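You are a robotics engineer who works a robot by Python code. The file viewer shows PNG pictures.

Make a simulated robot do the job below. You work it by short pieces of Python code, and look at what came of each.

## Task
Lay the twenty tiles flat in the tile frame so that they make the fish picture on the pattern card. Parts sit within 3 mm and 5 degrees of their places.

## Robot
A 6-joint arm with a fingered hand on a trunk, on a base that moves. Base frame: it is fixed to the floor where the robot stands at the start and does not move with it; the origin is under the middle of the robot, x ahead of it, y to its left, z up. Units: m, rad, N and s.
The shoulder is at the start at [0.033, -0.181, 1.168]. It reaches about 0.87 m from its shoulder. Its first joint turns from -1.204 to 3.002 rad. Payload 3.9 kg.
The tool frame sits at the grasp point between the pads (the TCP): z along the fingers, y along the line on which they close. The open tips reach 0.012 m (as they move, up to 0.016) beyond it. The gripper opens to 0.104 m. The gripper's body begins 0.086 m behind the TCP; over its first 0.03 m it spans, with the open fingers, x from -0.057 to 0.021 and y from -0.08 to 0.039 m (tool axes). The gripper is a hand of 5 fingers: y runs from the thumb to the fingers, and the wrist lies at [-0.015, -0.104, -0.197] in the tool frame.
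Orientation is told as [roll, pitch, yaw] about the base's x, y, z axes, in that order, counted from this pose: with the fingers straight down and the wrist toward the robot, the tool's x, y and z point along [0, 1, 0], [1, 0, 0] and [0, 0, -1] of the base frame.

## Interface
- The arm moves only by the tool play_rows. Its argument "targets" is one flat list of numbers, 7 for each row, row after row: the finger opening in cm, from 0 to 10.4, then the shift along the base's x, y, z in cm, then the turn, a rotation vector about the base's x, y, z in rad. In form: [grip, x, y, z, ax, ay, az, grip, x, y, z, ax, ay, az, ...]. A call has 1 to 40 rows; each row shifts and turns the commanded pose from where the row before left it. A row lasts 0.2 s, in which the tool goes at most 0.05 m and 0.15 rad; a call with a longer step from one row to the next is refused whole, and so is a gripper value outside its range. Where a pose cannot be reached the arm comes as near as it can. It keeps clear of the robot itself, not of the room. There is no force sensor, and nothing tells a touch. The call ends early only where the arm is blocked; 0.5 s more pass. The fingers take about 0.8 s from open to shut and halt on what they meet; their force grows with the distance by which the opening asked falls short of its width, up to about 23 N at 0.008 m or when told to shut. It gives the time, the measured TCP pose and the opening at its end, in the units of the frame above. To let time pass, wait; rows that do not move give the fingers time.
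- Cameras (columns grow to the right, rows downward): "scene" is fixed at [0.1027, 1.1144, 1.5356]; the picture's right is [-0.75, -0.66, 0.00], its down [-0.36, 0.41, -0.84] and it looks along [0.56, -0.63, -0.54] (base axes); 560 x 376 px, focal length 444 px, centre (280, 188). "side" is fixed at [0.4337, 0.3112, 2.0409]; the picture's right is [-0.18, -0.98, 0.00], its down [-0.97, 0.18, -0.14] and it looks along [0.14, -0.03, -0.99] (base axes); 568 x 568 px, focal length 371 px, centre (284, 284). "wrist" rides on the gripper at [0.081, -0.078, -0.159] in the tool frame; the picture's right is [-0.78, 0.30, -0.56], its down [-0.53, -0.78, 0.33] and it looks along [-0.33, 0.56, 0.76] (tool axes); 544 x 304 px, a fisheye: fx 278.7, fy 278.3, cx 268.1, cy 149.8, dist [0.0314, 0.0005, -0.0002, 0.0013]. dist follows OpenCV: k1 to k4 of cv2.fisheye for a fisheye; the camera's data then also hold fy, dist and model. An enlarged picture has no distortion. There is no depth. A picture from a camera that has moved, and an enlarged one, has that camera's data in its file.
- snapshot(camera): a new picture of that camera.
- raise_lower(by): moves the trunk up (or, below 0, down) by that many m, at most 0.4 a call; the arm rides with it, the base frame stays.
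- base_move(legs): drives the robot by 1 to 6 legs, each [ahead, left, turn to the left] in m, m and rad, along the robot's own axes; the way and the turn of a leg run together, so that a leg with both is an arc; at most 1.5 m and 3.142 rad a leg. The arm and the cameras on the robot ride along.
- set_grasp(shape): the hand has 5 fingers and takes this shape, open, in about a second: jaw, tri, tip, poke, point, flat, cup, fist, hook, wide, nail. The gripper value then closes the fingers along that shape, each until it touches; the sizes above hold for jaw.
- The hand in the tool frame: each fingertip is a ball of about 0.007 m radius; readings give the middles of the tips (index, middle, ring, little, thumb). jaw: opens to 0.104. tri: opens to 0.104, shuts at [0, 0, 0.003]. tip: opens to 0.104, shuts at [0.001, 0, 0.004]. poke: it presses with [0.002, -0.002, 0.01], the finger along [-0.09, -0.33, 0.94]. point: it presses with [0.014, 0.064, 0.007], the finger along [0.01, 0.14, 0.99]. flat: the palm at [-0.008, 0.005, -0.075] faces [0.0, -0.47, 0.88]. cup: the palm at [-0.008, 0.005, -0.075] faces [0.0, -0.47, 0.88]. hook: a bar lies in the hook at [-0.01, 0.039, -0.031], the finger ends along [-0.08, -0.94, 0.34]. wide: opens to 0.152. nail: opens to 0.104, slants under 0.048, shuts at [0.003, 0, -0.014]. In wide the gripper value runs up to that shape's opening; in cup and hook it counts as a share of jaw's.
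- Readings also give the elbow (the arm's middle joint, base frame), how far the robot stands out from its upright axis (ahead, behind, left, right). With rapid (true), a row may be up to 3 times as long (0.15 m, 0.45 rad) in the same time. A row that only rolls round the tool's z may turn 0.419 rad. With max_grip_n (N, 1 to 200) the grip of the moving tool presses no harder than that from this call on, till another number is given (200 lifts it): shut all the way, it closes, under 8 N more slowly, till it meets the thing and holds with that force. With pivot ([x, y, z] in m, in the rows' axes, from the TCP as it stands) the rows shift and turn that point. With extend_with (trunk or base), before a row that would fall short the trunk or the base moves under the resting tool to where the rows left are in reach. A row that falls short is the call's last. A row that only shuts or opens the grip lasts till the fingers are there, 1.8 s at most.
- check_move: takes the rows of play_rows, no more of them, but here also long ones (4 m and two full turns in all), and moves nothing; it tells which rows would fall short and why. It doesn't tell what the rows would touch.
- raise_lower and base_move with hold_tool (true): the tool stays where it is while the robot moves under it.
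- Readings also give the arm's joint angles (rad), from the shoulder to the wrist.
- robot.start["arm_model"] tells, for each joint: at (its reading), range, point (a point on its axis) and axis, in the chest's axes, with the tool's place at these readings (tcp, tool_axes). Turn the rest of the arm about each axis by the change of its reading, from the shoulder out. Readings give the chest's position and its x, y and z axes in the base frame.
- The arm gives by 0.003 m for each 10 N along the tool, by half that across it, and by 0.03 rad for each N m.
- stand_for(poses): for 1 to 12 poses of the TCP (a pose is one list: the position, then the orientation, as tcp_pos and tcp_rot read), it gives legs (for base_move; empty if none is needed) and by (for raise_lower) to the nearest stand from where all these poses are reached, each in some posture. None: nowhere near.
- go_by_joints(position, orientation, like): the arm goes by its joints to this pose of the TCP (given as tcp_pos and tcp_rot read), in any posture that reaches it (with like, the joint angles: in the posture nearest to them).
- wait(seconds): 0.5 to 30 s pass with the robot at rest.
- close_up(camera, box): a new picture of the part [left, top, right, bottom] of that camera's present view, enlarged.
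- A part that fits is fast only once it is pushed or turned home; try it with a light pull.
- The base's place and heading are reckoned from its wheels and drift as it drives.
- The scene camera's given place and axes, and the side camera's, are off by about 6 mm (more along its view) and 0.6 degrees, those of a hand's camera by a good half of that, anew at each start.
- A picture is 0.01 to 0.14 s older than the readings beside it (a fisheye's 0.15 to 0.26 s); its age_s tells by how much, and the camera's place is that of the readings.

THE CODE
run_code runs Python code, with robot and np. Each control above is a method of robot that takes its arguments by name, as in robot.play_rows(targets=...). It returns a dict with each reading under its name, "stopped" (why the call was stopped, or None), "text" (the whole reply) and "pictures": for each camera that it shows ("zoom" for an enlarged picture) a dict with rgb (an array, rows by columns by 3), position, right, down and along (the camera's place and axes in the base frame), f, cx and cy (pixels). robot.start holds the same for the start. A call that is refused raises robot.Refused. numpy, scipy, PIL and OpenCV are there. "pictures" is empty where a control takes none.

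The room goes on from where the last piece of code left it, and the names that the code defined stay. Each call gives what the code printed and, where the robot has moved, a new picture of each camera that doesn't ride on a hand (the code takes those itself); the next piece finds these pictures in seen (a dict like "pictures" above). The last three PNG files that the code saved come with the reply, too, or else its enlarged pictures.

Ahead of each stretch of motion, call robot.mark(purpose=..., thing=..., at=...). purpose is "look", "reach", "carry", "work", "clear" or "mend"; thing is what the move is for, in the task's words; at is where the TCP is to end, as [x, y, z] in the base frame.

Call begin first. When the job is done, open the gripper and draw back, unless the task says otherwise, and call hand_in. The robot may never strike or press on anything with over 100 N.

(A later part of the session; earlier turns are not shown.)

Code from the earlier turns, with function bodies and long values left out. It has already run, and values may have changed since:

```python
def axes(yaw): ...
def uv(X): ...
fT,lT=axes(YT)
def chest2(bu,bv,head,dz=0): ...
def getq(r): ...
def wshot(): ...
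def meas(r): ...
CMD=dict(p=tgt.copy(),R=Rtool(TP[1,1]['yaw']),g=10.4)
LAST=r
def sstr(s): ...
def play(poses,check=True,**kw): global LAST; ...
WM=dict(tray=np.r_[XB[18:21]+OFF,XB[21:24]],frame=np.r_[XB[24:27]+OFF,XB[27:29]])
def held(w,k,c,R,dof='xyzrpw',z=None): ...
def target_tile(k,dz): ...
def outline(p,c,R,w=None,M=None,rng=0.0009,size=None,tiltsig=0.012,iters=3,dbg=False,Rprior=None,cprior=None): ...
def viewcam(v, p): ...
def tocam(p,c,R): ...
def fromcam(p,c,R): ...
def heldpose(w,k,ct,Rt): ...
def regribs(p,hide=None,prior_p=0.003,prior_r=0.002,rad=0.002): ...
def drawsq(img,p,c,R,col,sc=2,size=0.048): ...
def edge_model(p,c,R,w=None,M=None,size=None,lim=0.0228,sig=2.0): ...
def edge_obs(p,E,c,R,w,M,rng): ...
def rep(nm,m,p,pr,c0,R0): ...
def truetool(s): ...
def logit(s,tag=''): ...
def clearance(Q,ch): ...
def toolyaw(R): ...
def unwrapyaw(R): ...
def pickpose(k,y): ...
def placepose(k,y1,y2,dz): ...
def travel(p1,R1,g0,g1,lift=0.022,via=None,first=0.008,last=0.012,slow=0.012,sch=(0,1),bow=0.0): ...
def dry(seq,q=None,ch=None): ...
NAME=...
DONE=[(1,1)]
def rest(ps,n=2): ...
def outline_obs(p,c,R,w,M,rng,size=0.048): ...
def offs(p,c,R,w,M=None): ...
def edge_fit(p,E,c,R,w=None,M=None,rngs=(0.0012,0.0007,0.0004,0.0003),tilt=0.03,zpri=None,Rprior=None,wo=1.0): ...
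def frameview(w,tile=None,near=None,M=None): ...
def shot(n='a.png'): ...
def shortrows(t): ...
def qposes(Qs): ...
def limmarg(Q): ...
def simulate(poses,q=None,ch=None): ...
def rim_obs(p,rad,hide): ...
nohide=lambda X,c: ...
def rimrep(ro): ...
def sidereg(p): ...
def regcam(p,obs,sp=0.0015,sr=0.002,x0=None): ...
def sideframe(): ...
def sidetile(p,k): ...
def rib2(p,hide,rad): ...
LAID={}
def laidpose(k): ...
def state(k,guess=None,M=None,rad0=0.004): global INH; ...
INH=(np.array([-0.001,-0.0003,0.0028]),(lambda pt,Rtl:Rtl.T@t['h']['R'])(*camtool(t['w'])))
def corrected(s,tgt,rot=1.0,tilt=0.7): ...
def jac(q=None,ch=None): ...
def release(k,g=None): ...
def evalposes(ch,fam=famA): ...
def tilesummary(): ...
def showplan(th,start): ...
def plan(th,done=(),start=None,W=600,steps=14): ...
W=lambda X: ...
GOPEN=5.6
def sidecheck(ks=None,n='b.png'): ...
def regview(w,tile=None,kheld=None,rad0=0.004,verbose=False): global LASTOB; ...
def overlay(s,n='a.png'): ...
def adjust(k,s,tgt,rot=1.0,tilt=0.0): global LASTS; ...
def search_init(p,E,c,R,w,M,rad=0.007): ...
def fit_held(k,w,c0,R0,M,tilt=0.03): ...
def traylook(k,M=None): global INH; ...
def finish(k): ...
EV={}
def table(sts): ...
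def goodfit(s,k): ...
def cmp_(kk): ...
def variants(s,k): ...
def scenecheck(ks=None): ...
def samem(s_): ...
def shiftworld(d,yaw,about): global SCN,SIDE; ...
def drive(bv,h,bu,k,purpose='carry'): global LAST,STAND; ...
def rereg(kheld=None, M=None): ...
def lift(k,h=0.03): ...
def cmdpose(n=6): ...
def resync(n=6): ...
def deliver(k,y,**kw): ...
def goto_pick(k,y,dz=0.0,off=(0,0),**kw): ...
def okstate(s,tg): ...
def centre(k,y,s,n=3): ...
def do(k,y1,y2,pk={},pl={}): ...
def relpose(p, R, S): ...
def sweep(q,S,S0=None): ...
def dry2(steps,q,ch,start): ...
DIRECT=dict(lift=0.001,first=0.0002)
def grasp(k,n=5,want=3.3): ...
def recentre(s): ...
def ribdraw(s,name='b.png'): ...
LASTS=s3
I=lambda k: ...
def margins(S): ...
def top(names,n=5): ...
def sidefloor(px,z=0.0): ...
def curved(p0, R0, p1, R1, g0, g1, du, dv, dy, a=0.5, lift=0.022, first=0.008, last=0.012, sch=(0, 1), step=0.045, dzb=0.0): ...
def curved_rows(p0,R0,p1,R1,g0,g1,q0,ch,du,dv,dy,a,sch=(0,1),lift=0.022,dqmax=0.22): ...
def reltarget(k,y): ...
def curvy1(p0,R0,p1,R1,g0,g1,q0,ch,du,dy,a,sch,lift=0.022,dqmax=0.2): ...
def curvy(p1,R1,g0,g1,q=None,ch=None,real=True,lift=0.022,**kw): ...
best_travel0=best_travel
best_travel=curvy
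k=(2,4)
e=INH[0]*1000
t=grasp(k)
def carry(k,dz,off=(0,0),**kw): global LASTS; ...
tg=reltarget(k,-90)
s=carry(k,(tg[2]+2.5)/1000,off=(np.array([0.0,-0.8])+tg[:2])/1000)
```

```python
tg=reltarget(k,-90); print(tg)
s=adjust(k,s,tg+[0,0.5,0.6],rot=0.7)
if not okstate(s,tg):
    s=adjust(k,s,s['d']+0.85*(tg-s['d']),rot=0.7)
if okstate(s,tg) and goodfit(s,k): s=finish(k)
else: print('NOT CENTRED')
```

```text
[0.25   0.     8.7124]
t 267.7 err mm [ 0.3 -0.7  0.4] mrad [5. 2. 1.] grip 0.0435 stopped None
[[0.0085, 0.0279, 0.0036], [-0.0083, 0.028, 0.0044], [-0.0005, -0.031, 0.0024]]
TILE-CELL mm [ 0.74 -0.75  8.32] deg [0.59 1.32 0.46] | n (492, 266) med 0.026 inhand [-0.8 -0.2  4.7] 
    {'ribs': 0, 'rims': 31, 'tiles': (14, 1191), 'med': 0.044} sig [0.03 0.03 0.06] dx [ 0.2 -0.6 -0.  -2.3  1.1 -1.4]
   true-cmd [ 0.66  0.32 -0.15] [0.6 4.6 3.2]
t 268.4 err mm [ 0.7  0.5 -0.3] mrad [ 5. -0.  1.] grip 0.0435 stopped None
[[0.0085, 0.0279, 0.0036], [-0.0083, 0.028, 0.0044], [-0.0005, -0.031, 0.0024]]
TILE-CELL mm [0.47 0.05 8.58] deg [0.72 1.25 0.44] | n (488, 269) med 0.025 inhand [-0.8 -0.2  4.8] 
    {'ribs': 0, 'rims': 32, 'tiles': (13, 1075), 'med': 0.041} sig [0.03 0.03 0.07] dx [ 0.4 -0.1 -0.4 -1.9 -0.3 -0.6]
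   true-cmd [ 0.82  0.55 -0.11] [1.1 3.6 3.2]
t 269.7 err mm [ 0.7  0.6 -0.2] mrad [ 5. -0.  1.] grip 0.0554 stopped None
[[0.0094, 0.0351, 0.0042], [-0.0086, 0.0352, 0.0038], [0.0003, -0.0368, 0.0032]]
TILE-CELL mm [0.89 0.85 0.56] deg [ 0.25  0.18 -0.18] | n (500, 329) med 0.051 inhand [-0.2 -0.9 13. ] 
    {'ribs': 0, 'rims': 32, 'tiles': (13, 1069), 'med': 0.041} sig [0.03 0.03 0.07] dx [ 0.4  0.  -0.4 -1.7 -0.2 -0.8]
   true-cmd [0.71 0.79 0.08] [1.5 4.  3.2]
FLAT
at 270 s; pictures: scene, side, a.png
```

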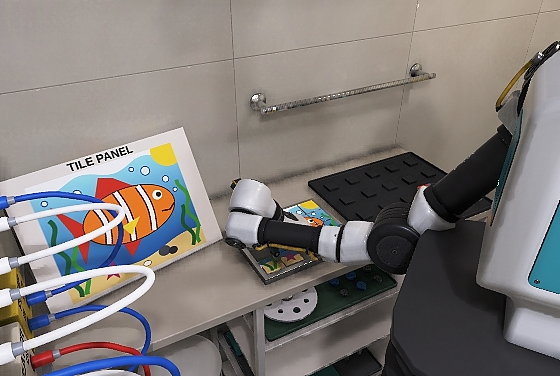

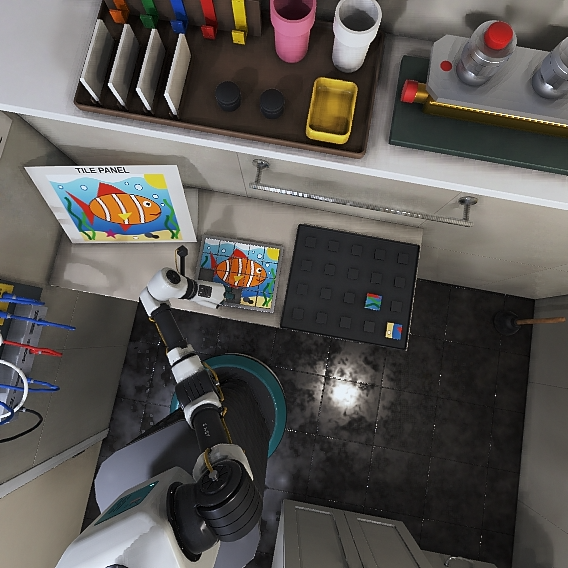

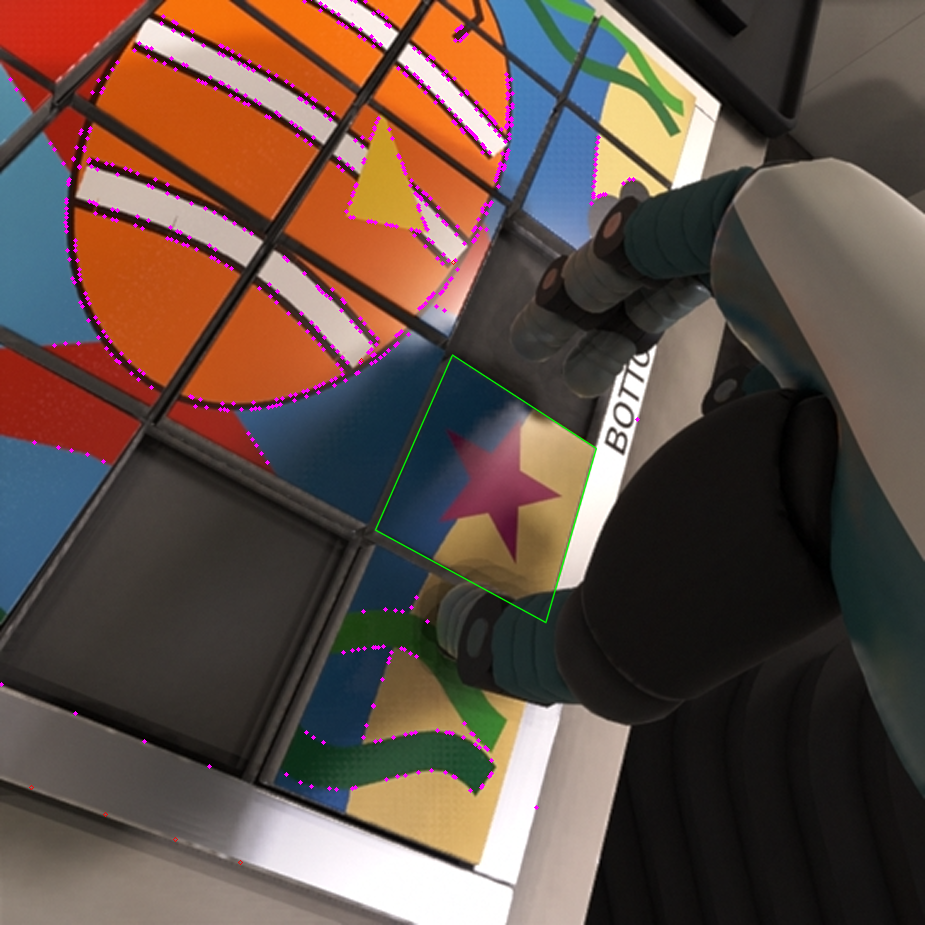

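```python
for S5 in [(0.71,30,-0.11),(0.71,28,-0.11),(0.70,30,-0.115)]:
    EV.pop(S5,None); print(S5,{a:round(float(v),1) for a,v in margins(S5).items() if a[0] in 'DF'})
    ch5=chest2(S5[2],S5[0],np.radians(S5[1]))
    pH,RH=pickpose((3,4),-90); pH=pH+[0,0,0.03]; p1,R1=relpose(pH,RH,S5); print(np.round(uv(p1),3))
    best_travel=best_travel0
    q1=dry2([('pre',(p1,R1),dict(lift=0.004,last=0.0002))],getq(LAST),None,(CMD['p'],CMD['R'])); print(sweep(q1,S5))
    q2=dry2([('pickF',pickpose((3,4),-90),DIRECT)],q1,ch5,(pH,RH))
    best_travel=curvy
    q3=dry2([('placeF',placepose((3,4),-90,0,0.01),{}),('pickD',pickpose((2,3),0),{}),('placeD',placepose((2,3),0,-90,0.01),{})],q2,ch5,pickpose((3,4),-90))
```

```text
(0.71, 30, -0.11) {'Dpk': 1.2, 'Dpl': 2.4, 'Fpk': 1.8, 'Fpl': 4.6, 'F2pk': 0.5, 'F2pl': 4.3}
[0.441 0.058 0.857]
pre 18 err 0.000 lim 0.090 clear 0.083 sv 0.044 dq 0.117 [-0.45  1.11  1.06  0.63 -1.08  1.96] ((0, 0.3), 0.08)
[np.float64(0.14), np.float64(0.149), np.float64(0.159), np.float64(0.169), np.float64(0.179), np.float64(0.189)]
pickF 4 err 0.000 lim 0.679 clear 0.194 sv 0.044 dq 0.101 [-0.3   0.99  0.92  0.5  -1.05  1.87] ((0, 1), 0)
placeF 17 err 0.000 lim 0.363 clear 0.173 sv 0.045 dq 0.182 [-0.13  0.18  1.77 -0.19 -1.08  0.62] (0.03, 0, (0, 1))
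pickD 17 err 0.000 lim 0.374 clear 0.175 sv 0.029 dq 0.197 [-0.29  1.1   0.87  1.66 -0.41 -0.37] (0.06, 0, (0, 1))
placeD 21 err 0.000 lim 0.234 clear 0.084 sv 0.029 dq 0.199 [ 0.68 -0.12  0.63 -0.63 -1.71  2.21] (0.06, 0, (0, 1))
(0.71, 28, -0.11) {'Dpk': 1.3, 'Dpl': 2.1, 'Fpk': 1.9, 'Fpl': 3.4, 'F2pk': 0.6, 'F2pl': 4.4}
[0.461 0.077 0.857]
pre 17 err 0.000 lim 0.095 clear 0.076 sv 0.047 dq 0.108 [-0.33  1.06  1.03  0.54 -1.12  1.88] ((0, 0.3), 0.08)
[np.float64(0.124), np.float64(0.136), np.float64(0.149), np.float64(0.162), np.float64(0.175), np.float64(0.189)]
pickF 4 err 0.000 lim 0.805 clear 0.194 sv 0.047 dq 0.086 [-0.2   0.96  0.89  0.43 -1.07  1.81] ((0, 1), 0)
placeF 17 err 0.000 lim 0.262 clear 0.173 sv 0.043 dq 0.184 [-0.1   0.13  1.75 -0.21 -1.08  0.57] (0, 0, (0, 1))
pickD 16 err 0.000 lim 0.270 clear 0.175 sv 0.031 dq 0.200 [-0.19  1.07  0.86  1.55 -0.46 -0.36] (0.06, 0, (0, 1))
placeD 21 err 0.000 lim 0.253 clear 0.084 sv 0.032 dq 0.196 [ 0.72 -0.14  0.55 -0.65 -1.68  2.22] (0.03, 0, (0, 1))
(0.7, 30, -0.115) {'Dpk': 1.2, 'Dpl': 1.9, 'Fpk': 1.8, 'Fpl': 3.9, 'F2pk': 1.0, 'F2pl': 4.3}
[0.445 0.069 0.857]
pre 17 err 0.000 lim 0.092 clear 0.081 sv 0.045 dq 0.122 [-0.43  1.1   1.08  0.61 -1.11  1.96] ((0, 0.3), 0.08)
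[np.float64(0.136), np.float64(0.146), np.float64(0.157), np.float64(0.167), np.float64(0.178), np.float64(0.189)]
pickF 4 err 0.000 lim 0.700 clear 0.194 sv 0.045 dq 0.095 [-0.29  0.99  0.94  0.48 -1.07  1.88] ((0, 1), 0)
placeF 17 err 0.000 lim 0.301 clear 0.173 sv 0.047 dq 0.176 [-0.1   0.15  1.75 -0.21 -1.08  0.61] (0.03, 0, (0, 1))
pickD 17 err 0.000 lim 0.310 clear 0.176 sv 0.029 dq 0.188 [-0.3   1.1   0.91  1.57 -0.4  -0.27] (0.06, 0, (0, 1))
placeD 21 err 0.000 lim 0.259 clear 0.084 sv 0.029 dq 0.197 [ 0.74 -0.12  0.52 -0.62 -1.67  2.25] (0.06, 0, (0.3, 1))
at 270 s; pictures: none, as the robot has not moved
```

```python
S5=(0.71,29,-0.11); k=(3,4)
best_travel=best_travel0
resync(4)
pH,RH=pickpose(k,-90); pH=pH+[0,0,0.03]; p1,R1=relpose(pH,RH,S5)
ps,s_,o=best_travel(p1,R1,CMD['g'],GOPEN,lift=0.004,last=0.0002); print(len(ps),sstr(s_),o,[round(float(p[2]),3) for p,_,_ in ps])
robot.mark(purpose='reach',thing=NAME[k],at=[float(v) for v in pH-[0,0,0.03]])
r=play(ps)
sidecheck([kk for kk in DONE if kk not in LAID]); scenecheck(DONE[-1:])
r=drive(S5[0],S5[1],S5[2],k,purpose='reach')
rereg()
CMD['R']=meas(LAST)[1]; resync(8)
print(np.round(uv(CMD['p']),4), np.round(uv(pickpose(k,-90)[0]),4))
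```

```text
17 err 0.000 lim 0.095 clear 0.080 sv 0.045 dq 0.115 ((0, 0.3), 0.08) [0.838, 0.855, 0.861, 0.861, 0.861, 0.861, 0.861, 0.861, 0.861, 0.861, 0.861, 0.861, 0.861, 0.861, 0.861, 0.858, 0.857]
t 273.6 err mm [-0.5 -1.5 -1. ] mrad [-0.  0.  2.] grip 0.0554 stopped None
side (2, 4) (3, 1) [0.71 0.61] -0.0 (500, 380) med 0.067 
scene (2, 4) (3, 1) height mm 0.12 across -0.13 500 / 500 med 0.10
base [-0.1088  0.7054] 28.77 t 275.4 stopped None tcp err [ 3.8  4.8 -0.4] [ 1. -0.  5.] grip 0.0554
   (2, 3) [ 0.8 -2.8 -1.7] -0.1
   (3, 4) [ 0.8 -2.7 -3.3] -0.08
shift [ 0.8 -2.8 -0. ] yaw -0.03 dz -2.5
resync [3.3 5.1 0.1]
[0.3819 0.0873 0.8575] [0.3836 0.0858 0.8274]
at 275 s; pictures: scene, side, b.png, a.png
```

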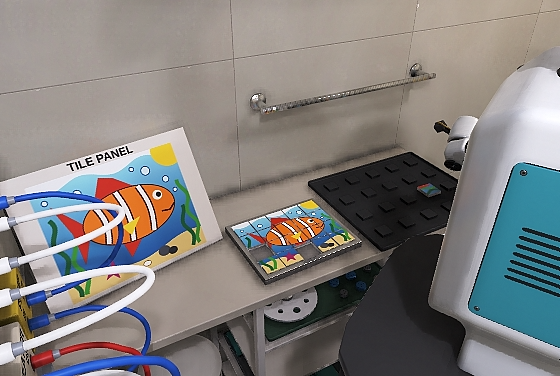

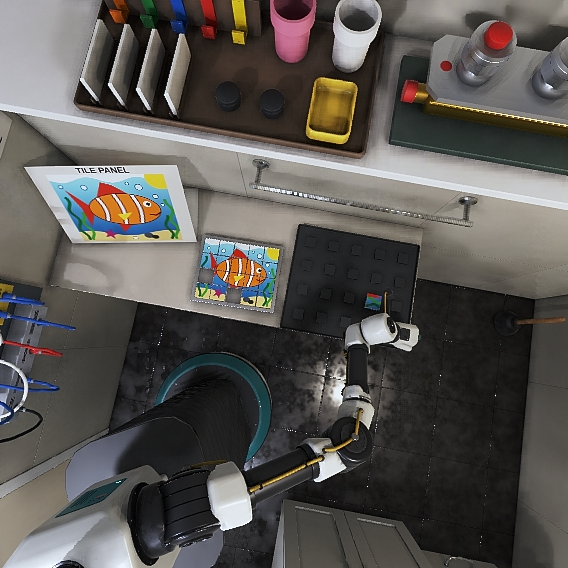

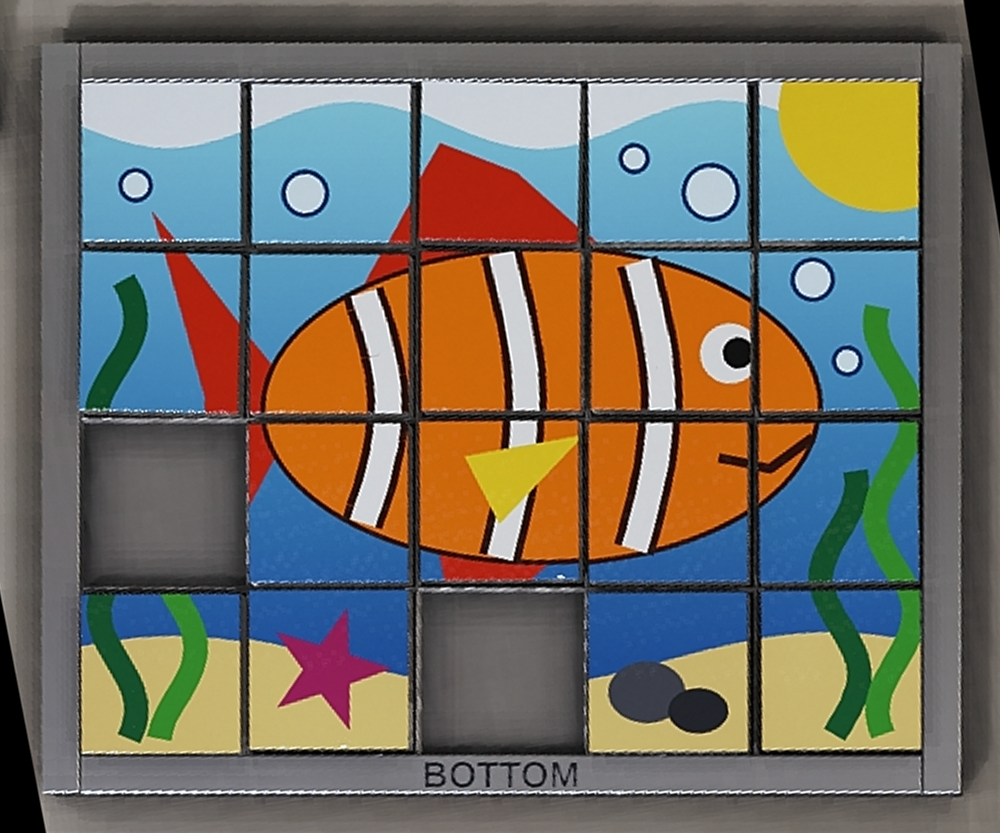

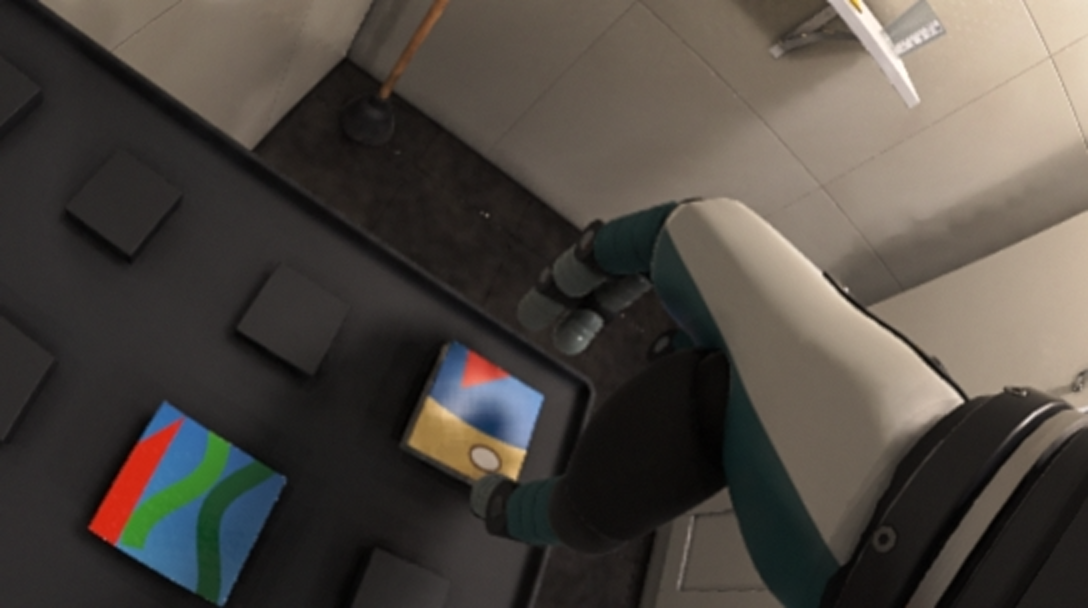

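```python
t=goto_pick(k,-90,**DIRECT)
e=INH[0]*1000
assert abs(e[0])<4.5 and abs(e[1])<4.5 and 0.5<e[2]<7.5 and abs(t['dy'])<2 and t['h']['med']<0.08,'off at the pick'
t=grasp(k); assert -0.5<INH[0][2]*1000<4.6 and 0.041<LAST['grip_width']<0.047,'odd hold'
best_travel=curvy
tg=reltarget(k,0); print(tg)
s=carry(k,(tg[2]+2.5)/1000,off=(np.array([0.5,-0.5])+tg[:2])/1000)
```

```text
4 err 0.000 lim 0.779 clear 0.192 sv 0.046 dq 0.098 ((0, 1), 0)
t 276.6 err mm [-0.8 -1.3 -0. ] mrad [ 1. -0.  1.] grip 0.0556 stopped None
[[0.0094, 0.0351, 0.0042], [-0.0086, 0.0352, 0.0038], [0.0003, -0.0368, 0.0032]]
tile in tool mm [-1.7 -3.1  3.1] yaw -0.09 vs model [-0.8  2.   0.4] n (563, 273) 563 med 0.039 read-cmd [ 0.5 -0.6 -0.1]
t 278.5 err mm [-0.3 -0.4 -1.2] mrad [-2. -0. -1.] grip 0.044 stopped None
[[0.0094, 0.0279, 0.0048], [-0.0083, 0.0284, 0.004], [-0.0002, -0.0314, 0.0036]]
tile in tool mm [-1.9 -0.   1.8] yaw -1.16 vs model [-1.1 -0.2  0.9] n (561, 216) 563 med 0.043 read-cmd [ 0.5  0.3 -0.9]
[ 0.25    0.     11.0251]
17 err 0.000 lim 0.300 clear 0.173 sv 0.036 dq 0.189 (0, 0, (0, 1))
t 283.3 err mm [ 1.2 -0.8 -1.1] mrad [ 3. -0.  0.] grip 0.0428 stopped None
[[0.0094, 0.0279, 0.0048], [-0.0083, 0.0284, 0.004], [-0.0002, -0.0314, 0.0036]]
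TILE-CELL mm [ 1.44 -1.06 13.49] deg [ 1.07 -1.22 -0.03] | n (549, 248) med 0.051 inhand [-1.7  0.   2.3] 
    {'ribs': 0, 'rims': 34, 'tiles': (6, 482), 'med': 0.037} sig [0.06 0.04 0.12] dx [-0.1 -0.8  1.9 -0.7 -1.9 -0.1]
   true-cmd [ 0.62 -0.75  0.52] [-0.9 -5.8 -0.3]
at 283 s; pictures: scene, side, c.png, a.png
```

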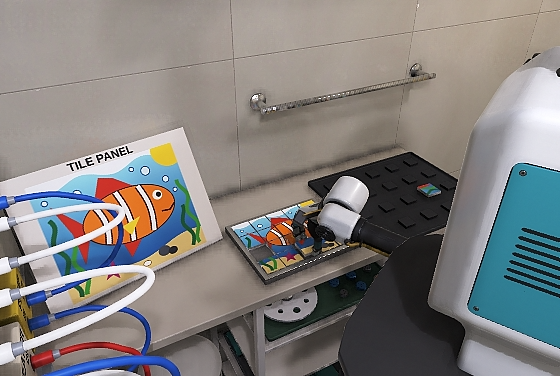

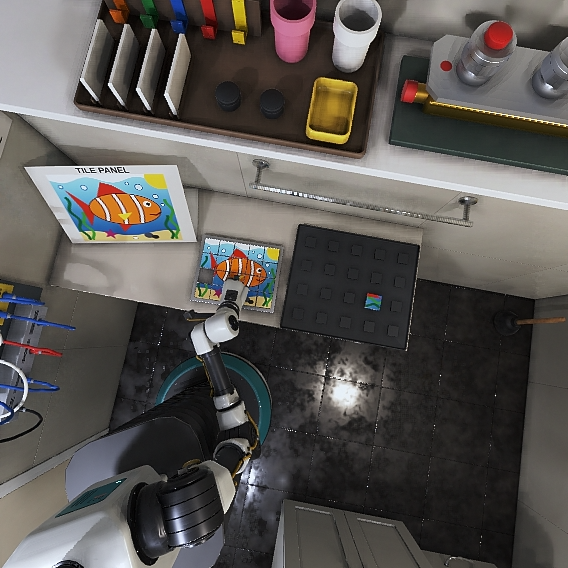

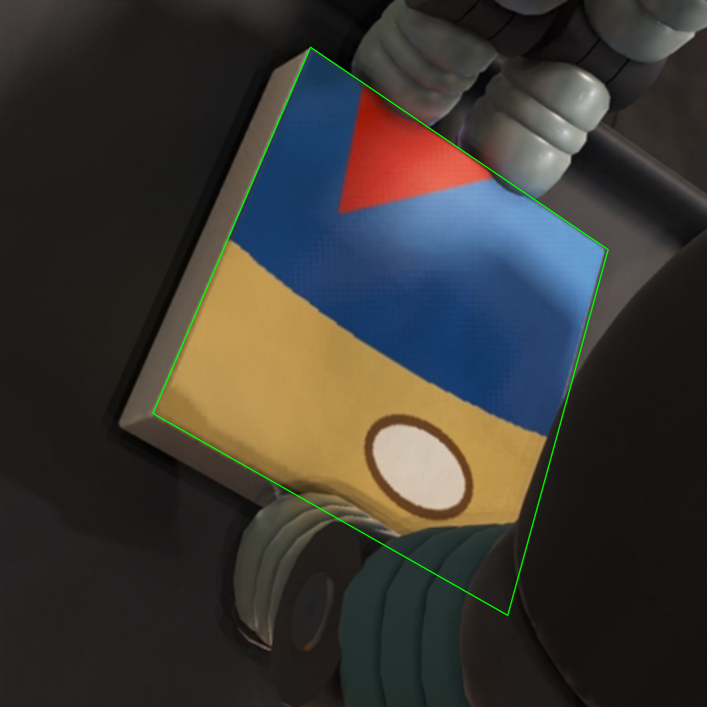

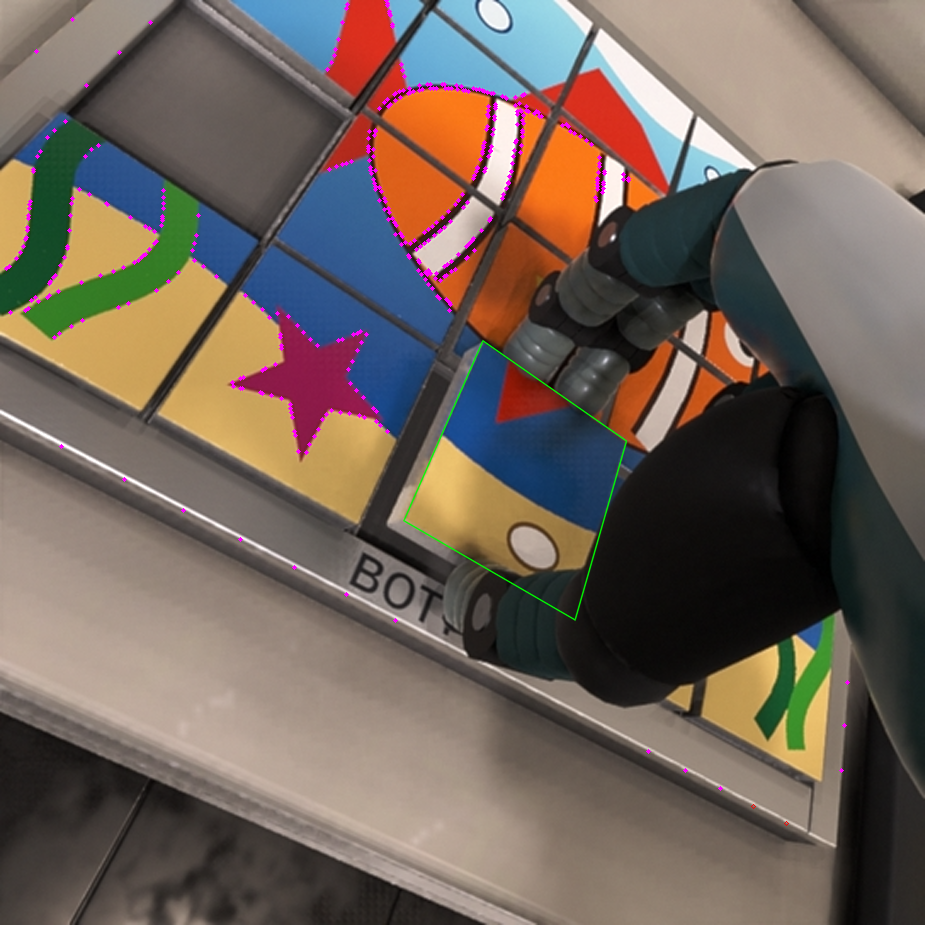

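```python
tg=reltarget(k,0); tg[2]-=0.5; print(tg)
s=adjust(k,s,tg+[0,0.3,0.5],rot=0.7)
if not okstate(s,tg):
    s=adjust(k,s,s['d']+0.85*(tg-s['d']),rot=0.7)
if okstate(s,tg) and goodfit(s,k): s=finish(k)
else: print('NOT CENTRED')
```

```text
[0.25   0.     9.9614]
t 284.4 err mm [ 1.4  0.5 -0.3] mrad [ 2. -4.  0.] grip 0.0428 stopped None
[[0.0094, 0.0279, 0.0048], [-0.0083, 0.0284, 0.004], [-0.0002, -0.0314, 0.0036]]
TILE-CELL mm [ 1.45 -1.19  9.42] deg [ 1.09 -1.68  0.07] | n (547, 241) med 0.052 inhand [-1.9  0.1  2.6] 
    {'ribs': 0, 'rims': 33, 'tiles': (7, 526), 'med': 0.031} sig [0.05 0.03 0.06] dx [-0.2 -2.4 -0.1 -2.  -1.9 -1.7]
   true-cmd [ 1.68 -2.08 -0.29] [ 0.3 -5.7  0.2]
t 285.0 err mm [ 1.2 -0.9 -0.7] mrad [ 2. -4.  0.] grip 0.0428 stopped None
[[0.0094, 0.0279, 0.0048], [-0.0083, 0.0284, 0.004], [-0.0002, -0.0314, 0.0036]]
TILE-CELL mm [0.41 0.58 9.35] deg [ 1.15 -1.58  0.06] | n (548, 245) med 0.049 inhand [-1.9  0.2  2.7] 
    {'ribs': 0, 'rims': 33, 'tiles': (6, 478), 'med': 0.046} sig [0.06 0.04 0.12] dx [ 0.5 -1.7 -0.4 -1.7 -0.7 -1.1]
   true-cmd [ 1.57 -1.31 -0.67] [ 0.3 -5.5 -0.1]
t 286.4 err mm [ 1.3 -1.  -0.5] mrad [ 2. -4.  0.] grip 0.0568 stopped None
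[[0.0085, 0.0353, 0.0038], [-0.0086, 0.0355, 0.0041], [-0.0003, -0.0358, 0.0037]]
TILE-CELL mm [ 0.61 -0.08 -0.56] deg [ 0.26 -0.02 -0.04] | n (563, 326) med 0.043 inhand [-2.6 -0.1 12.9] 
    {'ribs': 0, 'rims': 32, 'tiles': (6, 478), 'med': 0.041} sig [0.06 0.04 0.12] dx [ 0.6 -1.6 -0.4 -2.1 -1.1 -1. ]
   true-cmd [ 1.79 -1.26 -0.37] [ 0.2 -6.3  0. ]
FLAT
at 286 s; pictures: scene, side, a.png
```

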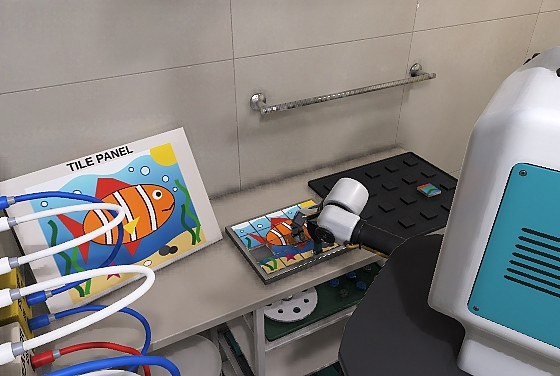

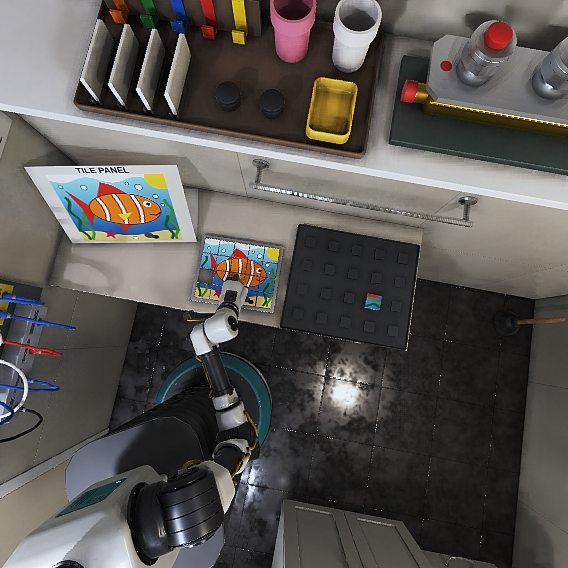

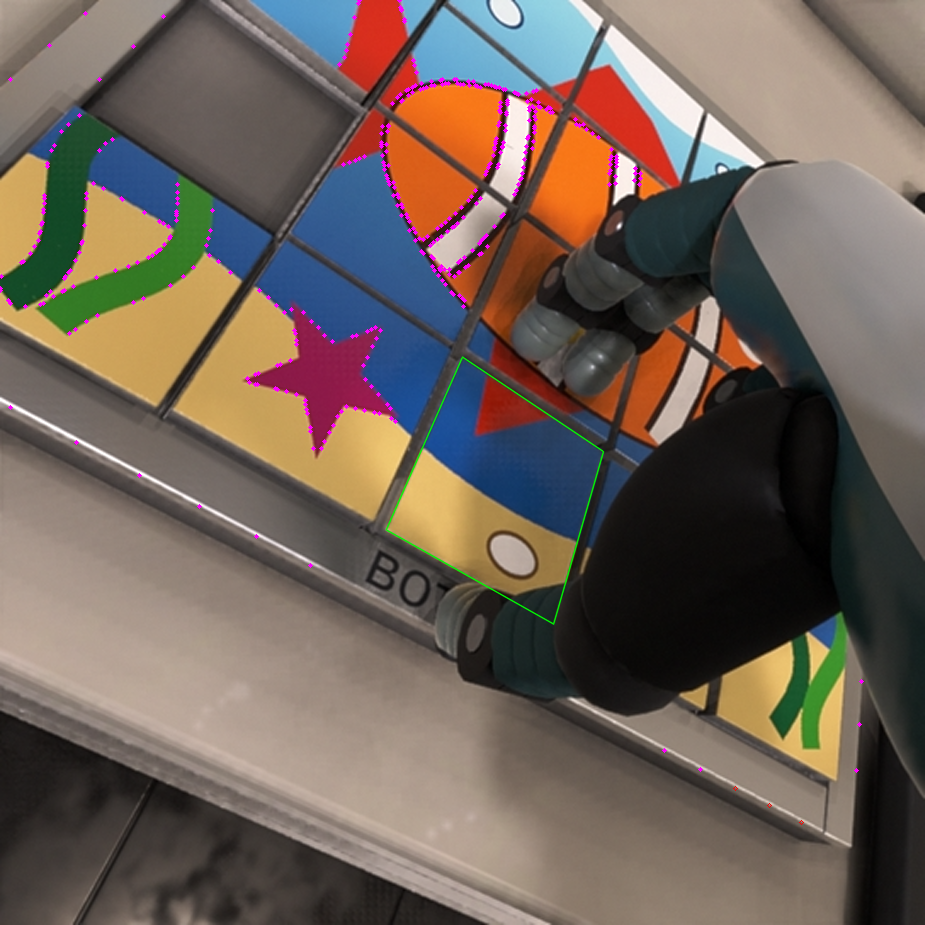

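```python
shiftworld(-fT*0.001+lT*0.0012,0.0,WM['frame'][:3].copy())
k=(2,3)
t=goto_pick(k,0)
sidecheck([kk for kk in DONE if kk not in LAID]); scenecheck(DONE[-1:])
print(np.round(getq(LAST),2))
e=INH[0]*1000
assert abs(e[0])<4.5 and abs(e[1])<4.5 and 0.5<e[2]<7.5 and abs(t['dy'])<2 and t['h']['med']<0.08,'off at the pick'
t=grasp(k); assert -0.5<INH[0][2]*1000<4.6 and 0.041<LAST['grip_width']<0.047,'odd hold'
tg=reltarget(k,-90); print(tg)
s=carry(k,(tg[2]+2.5)/1000,off=(np.array([0.0,-0.3])+tg[:2])/1000)
```

```text
17 err 0.000 lim 0.301 clear 0.174 sv 0.030 dq 0.190 (0.03, 0, (0, 1))
t 290.8 err mm [ 1.  -1.1  0.7] mrad [ 4. -4.  6.] grip 0.0568 stopped None
[[0.0085, 0.0353, 0.0038], [-0.0086, 0.0355, 0.0041], [-0.0003, -0.0358, 0.0037]]
tile in tool mm [ 1.7 -0.4  2.5] yaw -0.37 vs model [0.8 0.9 1.1] n (860, 345) 868 med 0.029 read-cmd [ 0.8 -1.1  0. ]
side (3, 4) (3, 2) [0.39 0.13] -0.12 (563, 377) med 0.062 
scene (3, 4) (3, 2) height mm 0.15 across -0.10 563 / 563 med 0.10
[-0.27  1.1   0.91  1.58 -0.42 -0.31]
t 292.2 err mm [ 0.7 -1.1  0.1] mrad [ 4. -4.  6.] grip 0.0433 stopped None
[[0.0088, 0.0278, 0.0044], [-0.0077, 0.0281, 0.004], [-0.0001, -0.0312, 0.0034]]
tile in tool mm [0.2 0.1 3.5] yaw -0.83 vs model [ 1.  -0.1  0.2] n (846, 305) 868 med 0.032 read-cmd [ 0.4 -0.6  0.1]
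[ 0.     -0.25    9.2637]
21 err 0.000 lim 0.258 clear 0.086 sv 0.031 dq 0.198 (0.03, 0, (0, 1))
t 297.9 err mm [ 1.8 -0.4  0.6] mrad [ 1.  2. -0.] grip 0.0412 stopped None
[[0.0093, 0.0272, 0.0039], [-0.0091, 0.0278, 0.0045], [-0.0009, -0.0311, 0.004]]
TILE-CELL mm [ 2.58  1.25 10.76] deg [-0.47  0.31  1.06] | n (840, 277) med 0.029 inhand [-0.2 -0.6  4.4] 
    {'ribs': 0, 'rims': 24, 'tiles': (7, 480), 'med': 0.042} sig [0.05 0.09 0.18] dx [ 1.9  1.6  1.2 -1.3 -0.1 -0.3]
   true-cmd [ 2.98  1.18 -0.12] [-2.3  4.7  1.4]
at 298 s; pictures: scene, side, b.png, c.png, a.png
```

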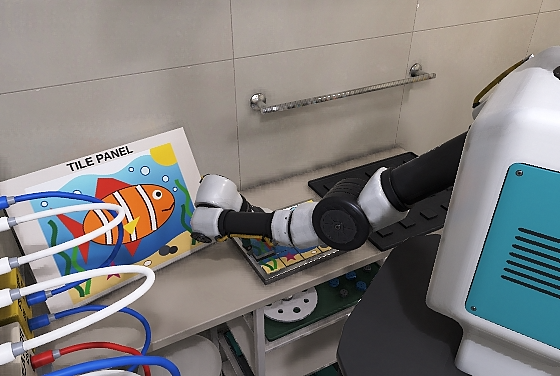

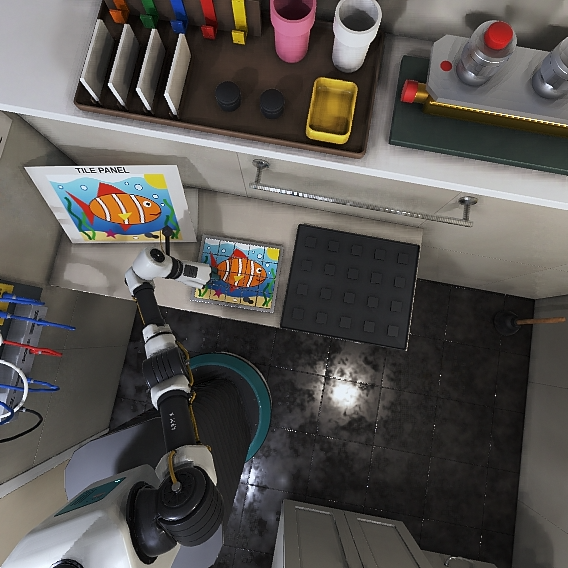

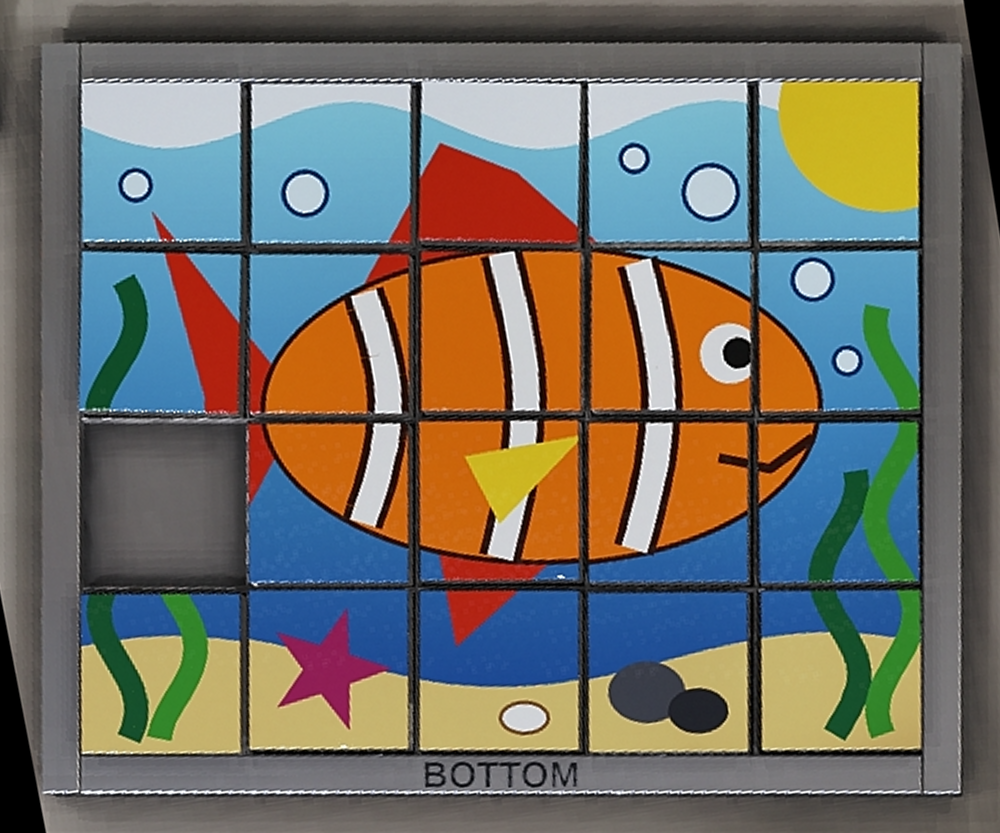

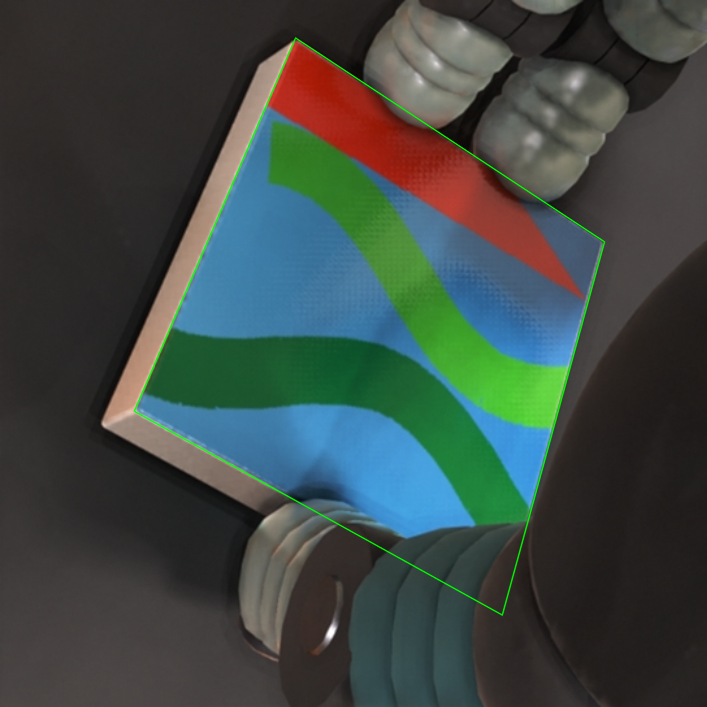

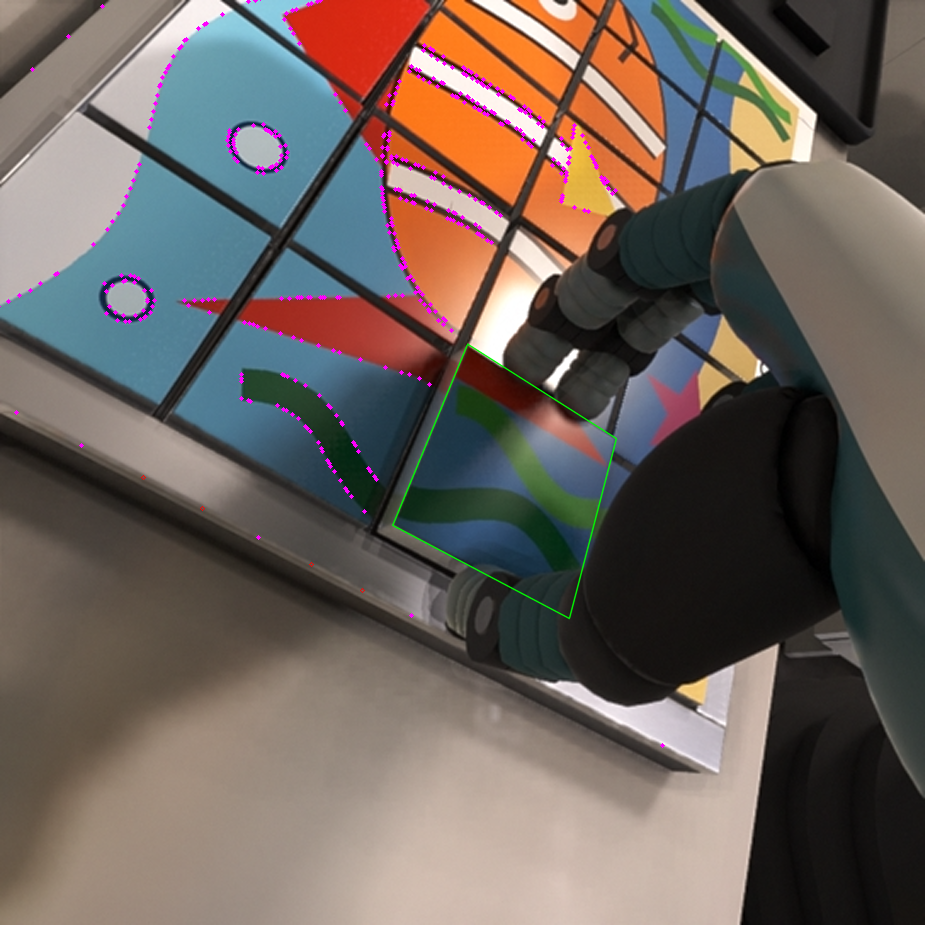

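```python
d=recentre(s); s=state(k)
tg=reltarget(k,-90); print(tg)
s=adjust(k,s,tg+[0,0.6,0.7],rot=0.7)
if not okstate(s,tg):
    s=adjust(k,s,s['d']+0.85*(tg-s['d']),rot=0.7)
if okstate(s,tg) and goodfit(s,k): s=finish(k)
else: print('NOT CENTRED')
```

```text
TILE-CELL mm [ 2.62  1.35 10.92] deg [-0.47  0.32  1.04] | n (840, 275) med 0.030 inhand [-0.2 -0.6  4.3] 
    {'ribs': 0, 'rims': 23, 'tiles': (7, 476), 'med': 0.046} sig [0.05 0.09 0.18] dx [ 0.1 -0.1  1.2 -1.   0.1 -0.6]
[ 0.     -0.25    8.5369]
t 298.5 err mm [ 1.6 -0.3 -0.7] mrad [1. 2. 4.] grip 0.0412 stopped None
[[0.0093, 0.0272, 0.0039], [-0.0091, 0.0278, 0.0045], [-0.0009, -0.0311, 0.004]]
TILE-CELL mm [ 0.7  -0.52  9.  ] deg [-0.46  0.31  0.57] | n (842, 271) med 0.031 inhand [-0.1 -0.7  4.2] 
    {'ribs': 0, 'rims': 22, 'tiles': (7, 485), 'med': 0.044} sig [0.05 0.09 0.19] dx [-1.2 -3.   0.7 -2.2  2.  -0. ]
   true-cmd [ 2.34 -1.84 -0.41] [-1.7  6.   5.6]
t 299.2 err mm [ 0.2 -0.6  0.1] mrad [-2. -1.  2.] grip 0.0417 stopped None
[[0.0093, 0.0272, 0.0039], [-0.0094, 0.0263, 0.0043], [0.0008, -0.0316, 0.0041]]
TILE-CELL mm [ 0.15 -0.72  8.84] deg [-0.46  0.   -1.37] | n (841, 267) med 0.029 inhand [ 0.5 -0.7  4.2] 
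    {'ribs': 0, 'rims': 23, 'tiles': (7, 492), 'med': 0.043} sig [0.05 0.08 0.18] dx [-0.6 -2.6  0.5 -1.7  1.4  1.1]
   true-cmd [ 1.73 -2.27 -0.19] [-5.4  0.2  3.1]
NOT CENTRED
at 299 s; pictures: scene, side, a.png
```

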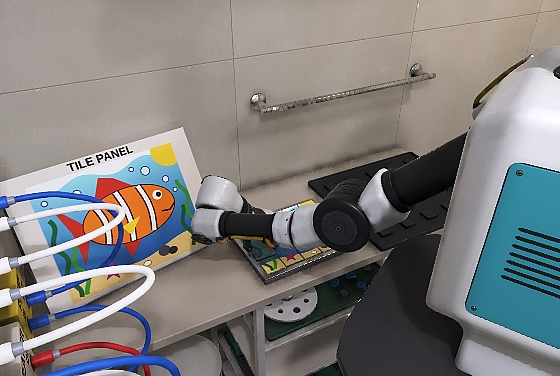

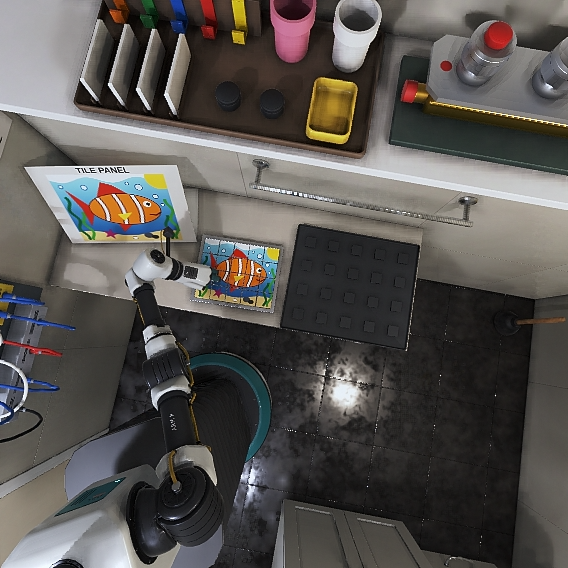

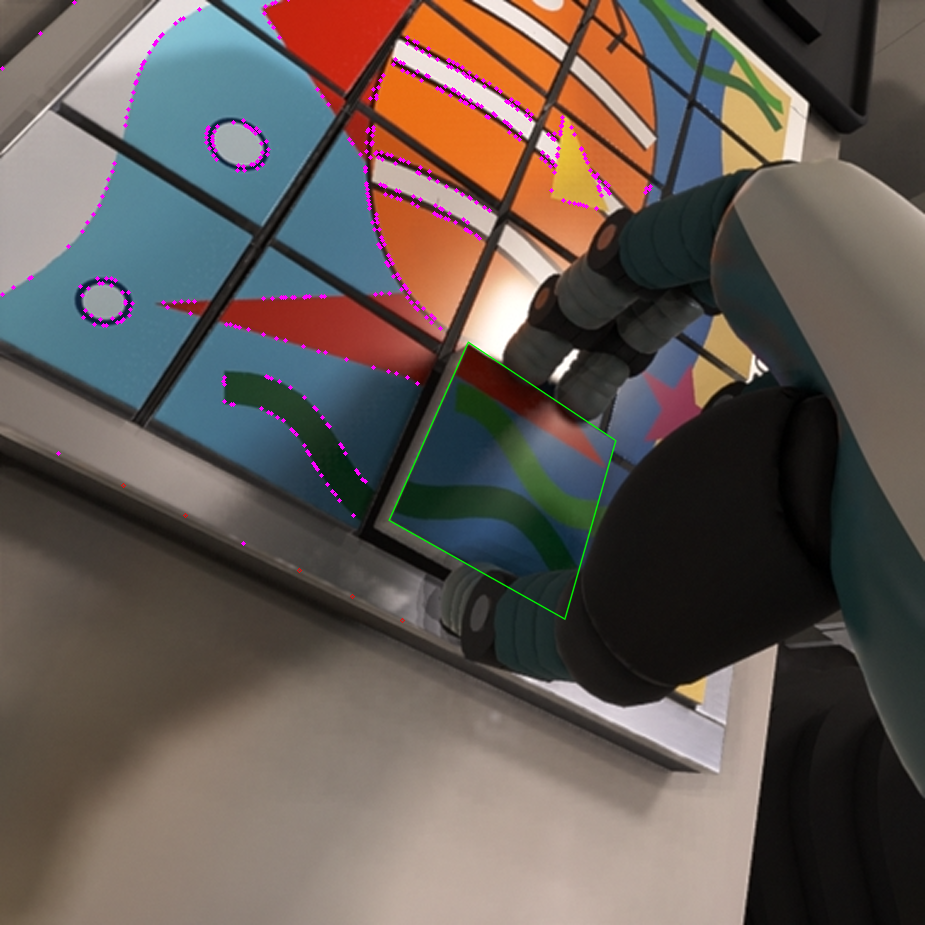

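```python
s=adjust(k,s,np.array([0.0,-0.15,8.7]),rot=0.6)
if okstate(s,tg) and goodfit(s,k): s=finish(k)
else: print('NOT CENTRED')
```

```text
t 299.9 err mm [ 0.6 -1.4 -1.3] mrad [-4.  2. -3.] grip 0.0417 stopped None
[[0.0093, 0.0272, 0.0039], [-0.0094, 0.0263, 0.0043], [0.0001, -0.0324, 0.0027]]
TILE-CELL mm [-0.74 -0.08  8.63] deg [-0.38  0.09 -0.03] | n (841, 279) med 0.030 inhand [ 0.2 -0.7  4.1] 
    {'ribs': 0, 'rims': 22, 'tiles': (7, 499), 'med': 0.043} sig [0.05 0.08 0.17] dx [-0.4 -3.7  0.1 -0.9  0.4 -0.3]
   true-cmd [ 1.35 -2.22 -0.28] [-5.6  1.7 -2.3]
NOT CENTRED
at 300 s; pictures: scene, side, a.png
```

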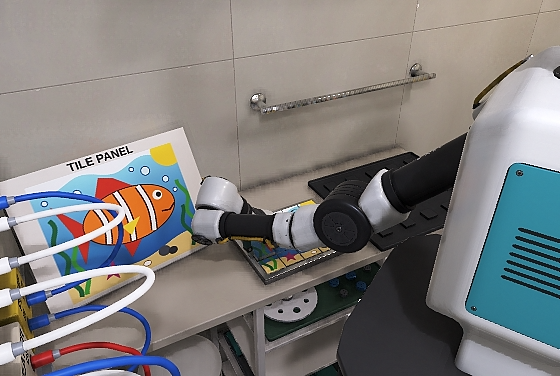

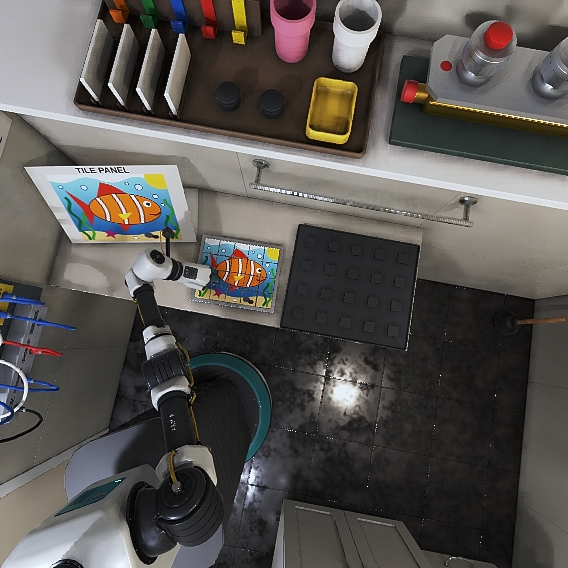

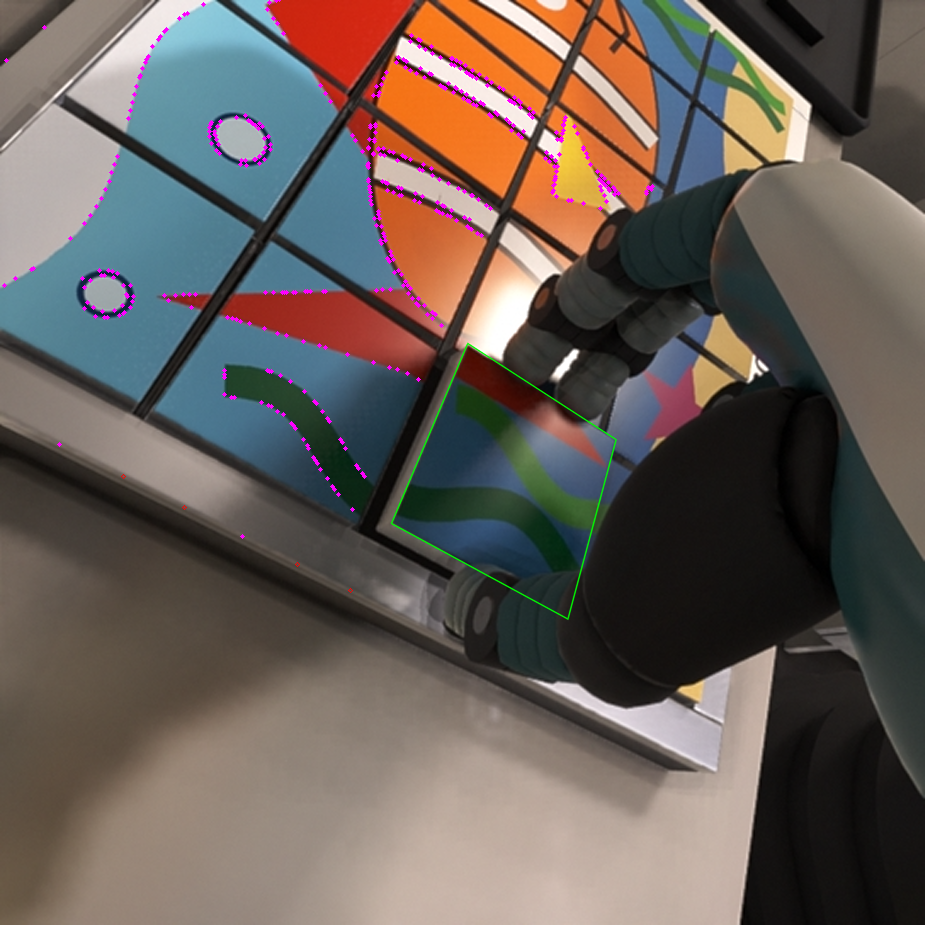

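```python
s=finish(k)
```

```text
t 301.3 err mm [ 0.8 -1.4 -1. ] mrad [-4.  2. -3.] grip 0.057 stopped None
[[0.01, 0.0353, 0.0037], [-0.0092, 0.0351, 0.0046], [-0.0004, -0.036, 0.0044]]
TILE-CELL mm [ 0.64  0.35 -0.15] deg [ 0.02 -0.12  0.11] | n (859, 309) med 0.031 inhand [ 1.4 -1.2 12.4] 
    {'ribs': 0, 'rims': 23, 'tiles': (7, 493), 'med': 0.042} sig [0.05 0.09 0.18] dx [-0.4 -3.3 -0.7 -1.3  0.5  0.6]
   true-cmd [ 1.5  -2.01 -0.81] [-5.8  1.2 -1.9]
FLAT
at 301 s; pictures: scene, side, a.png
```

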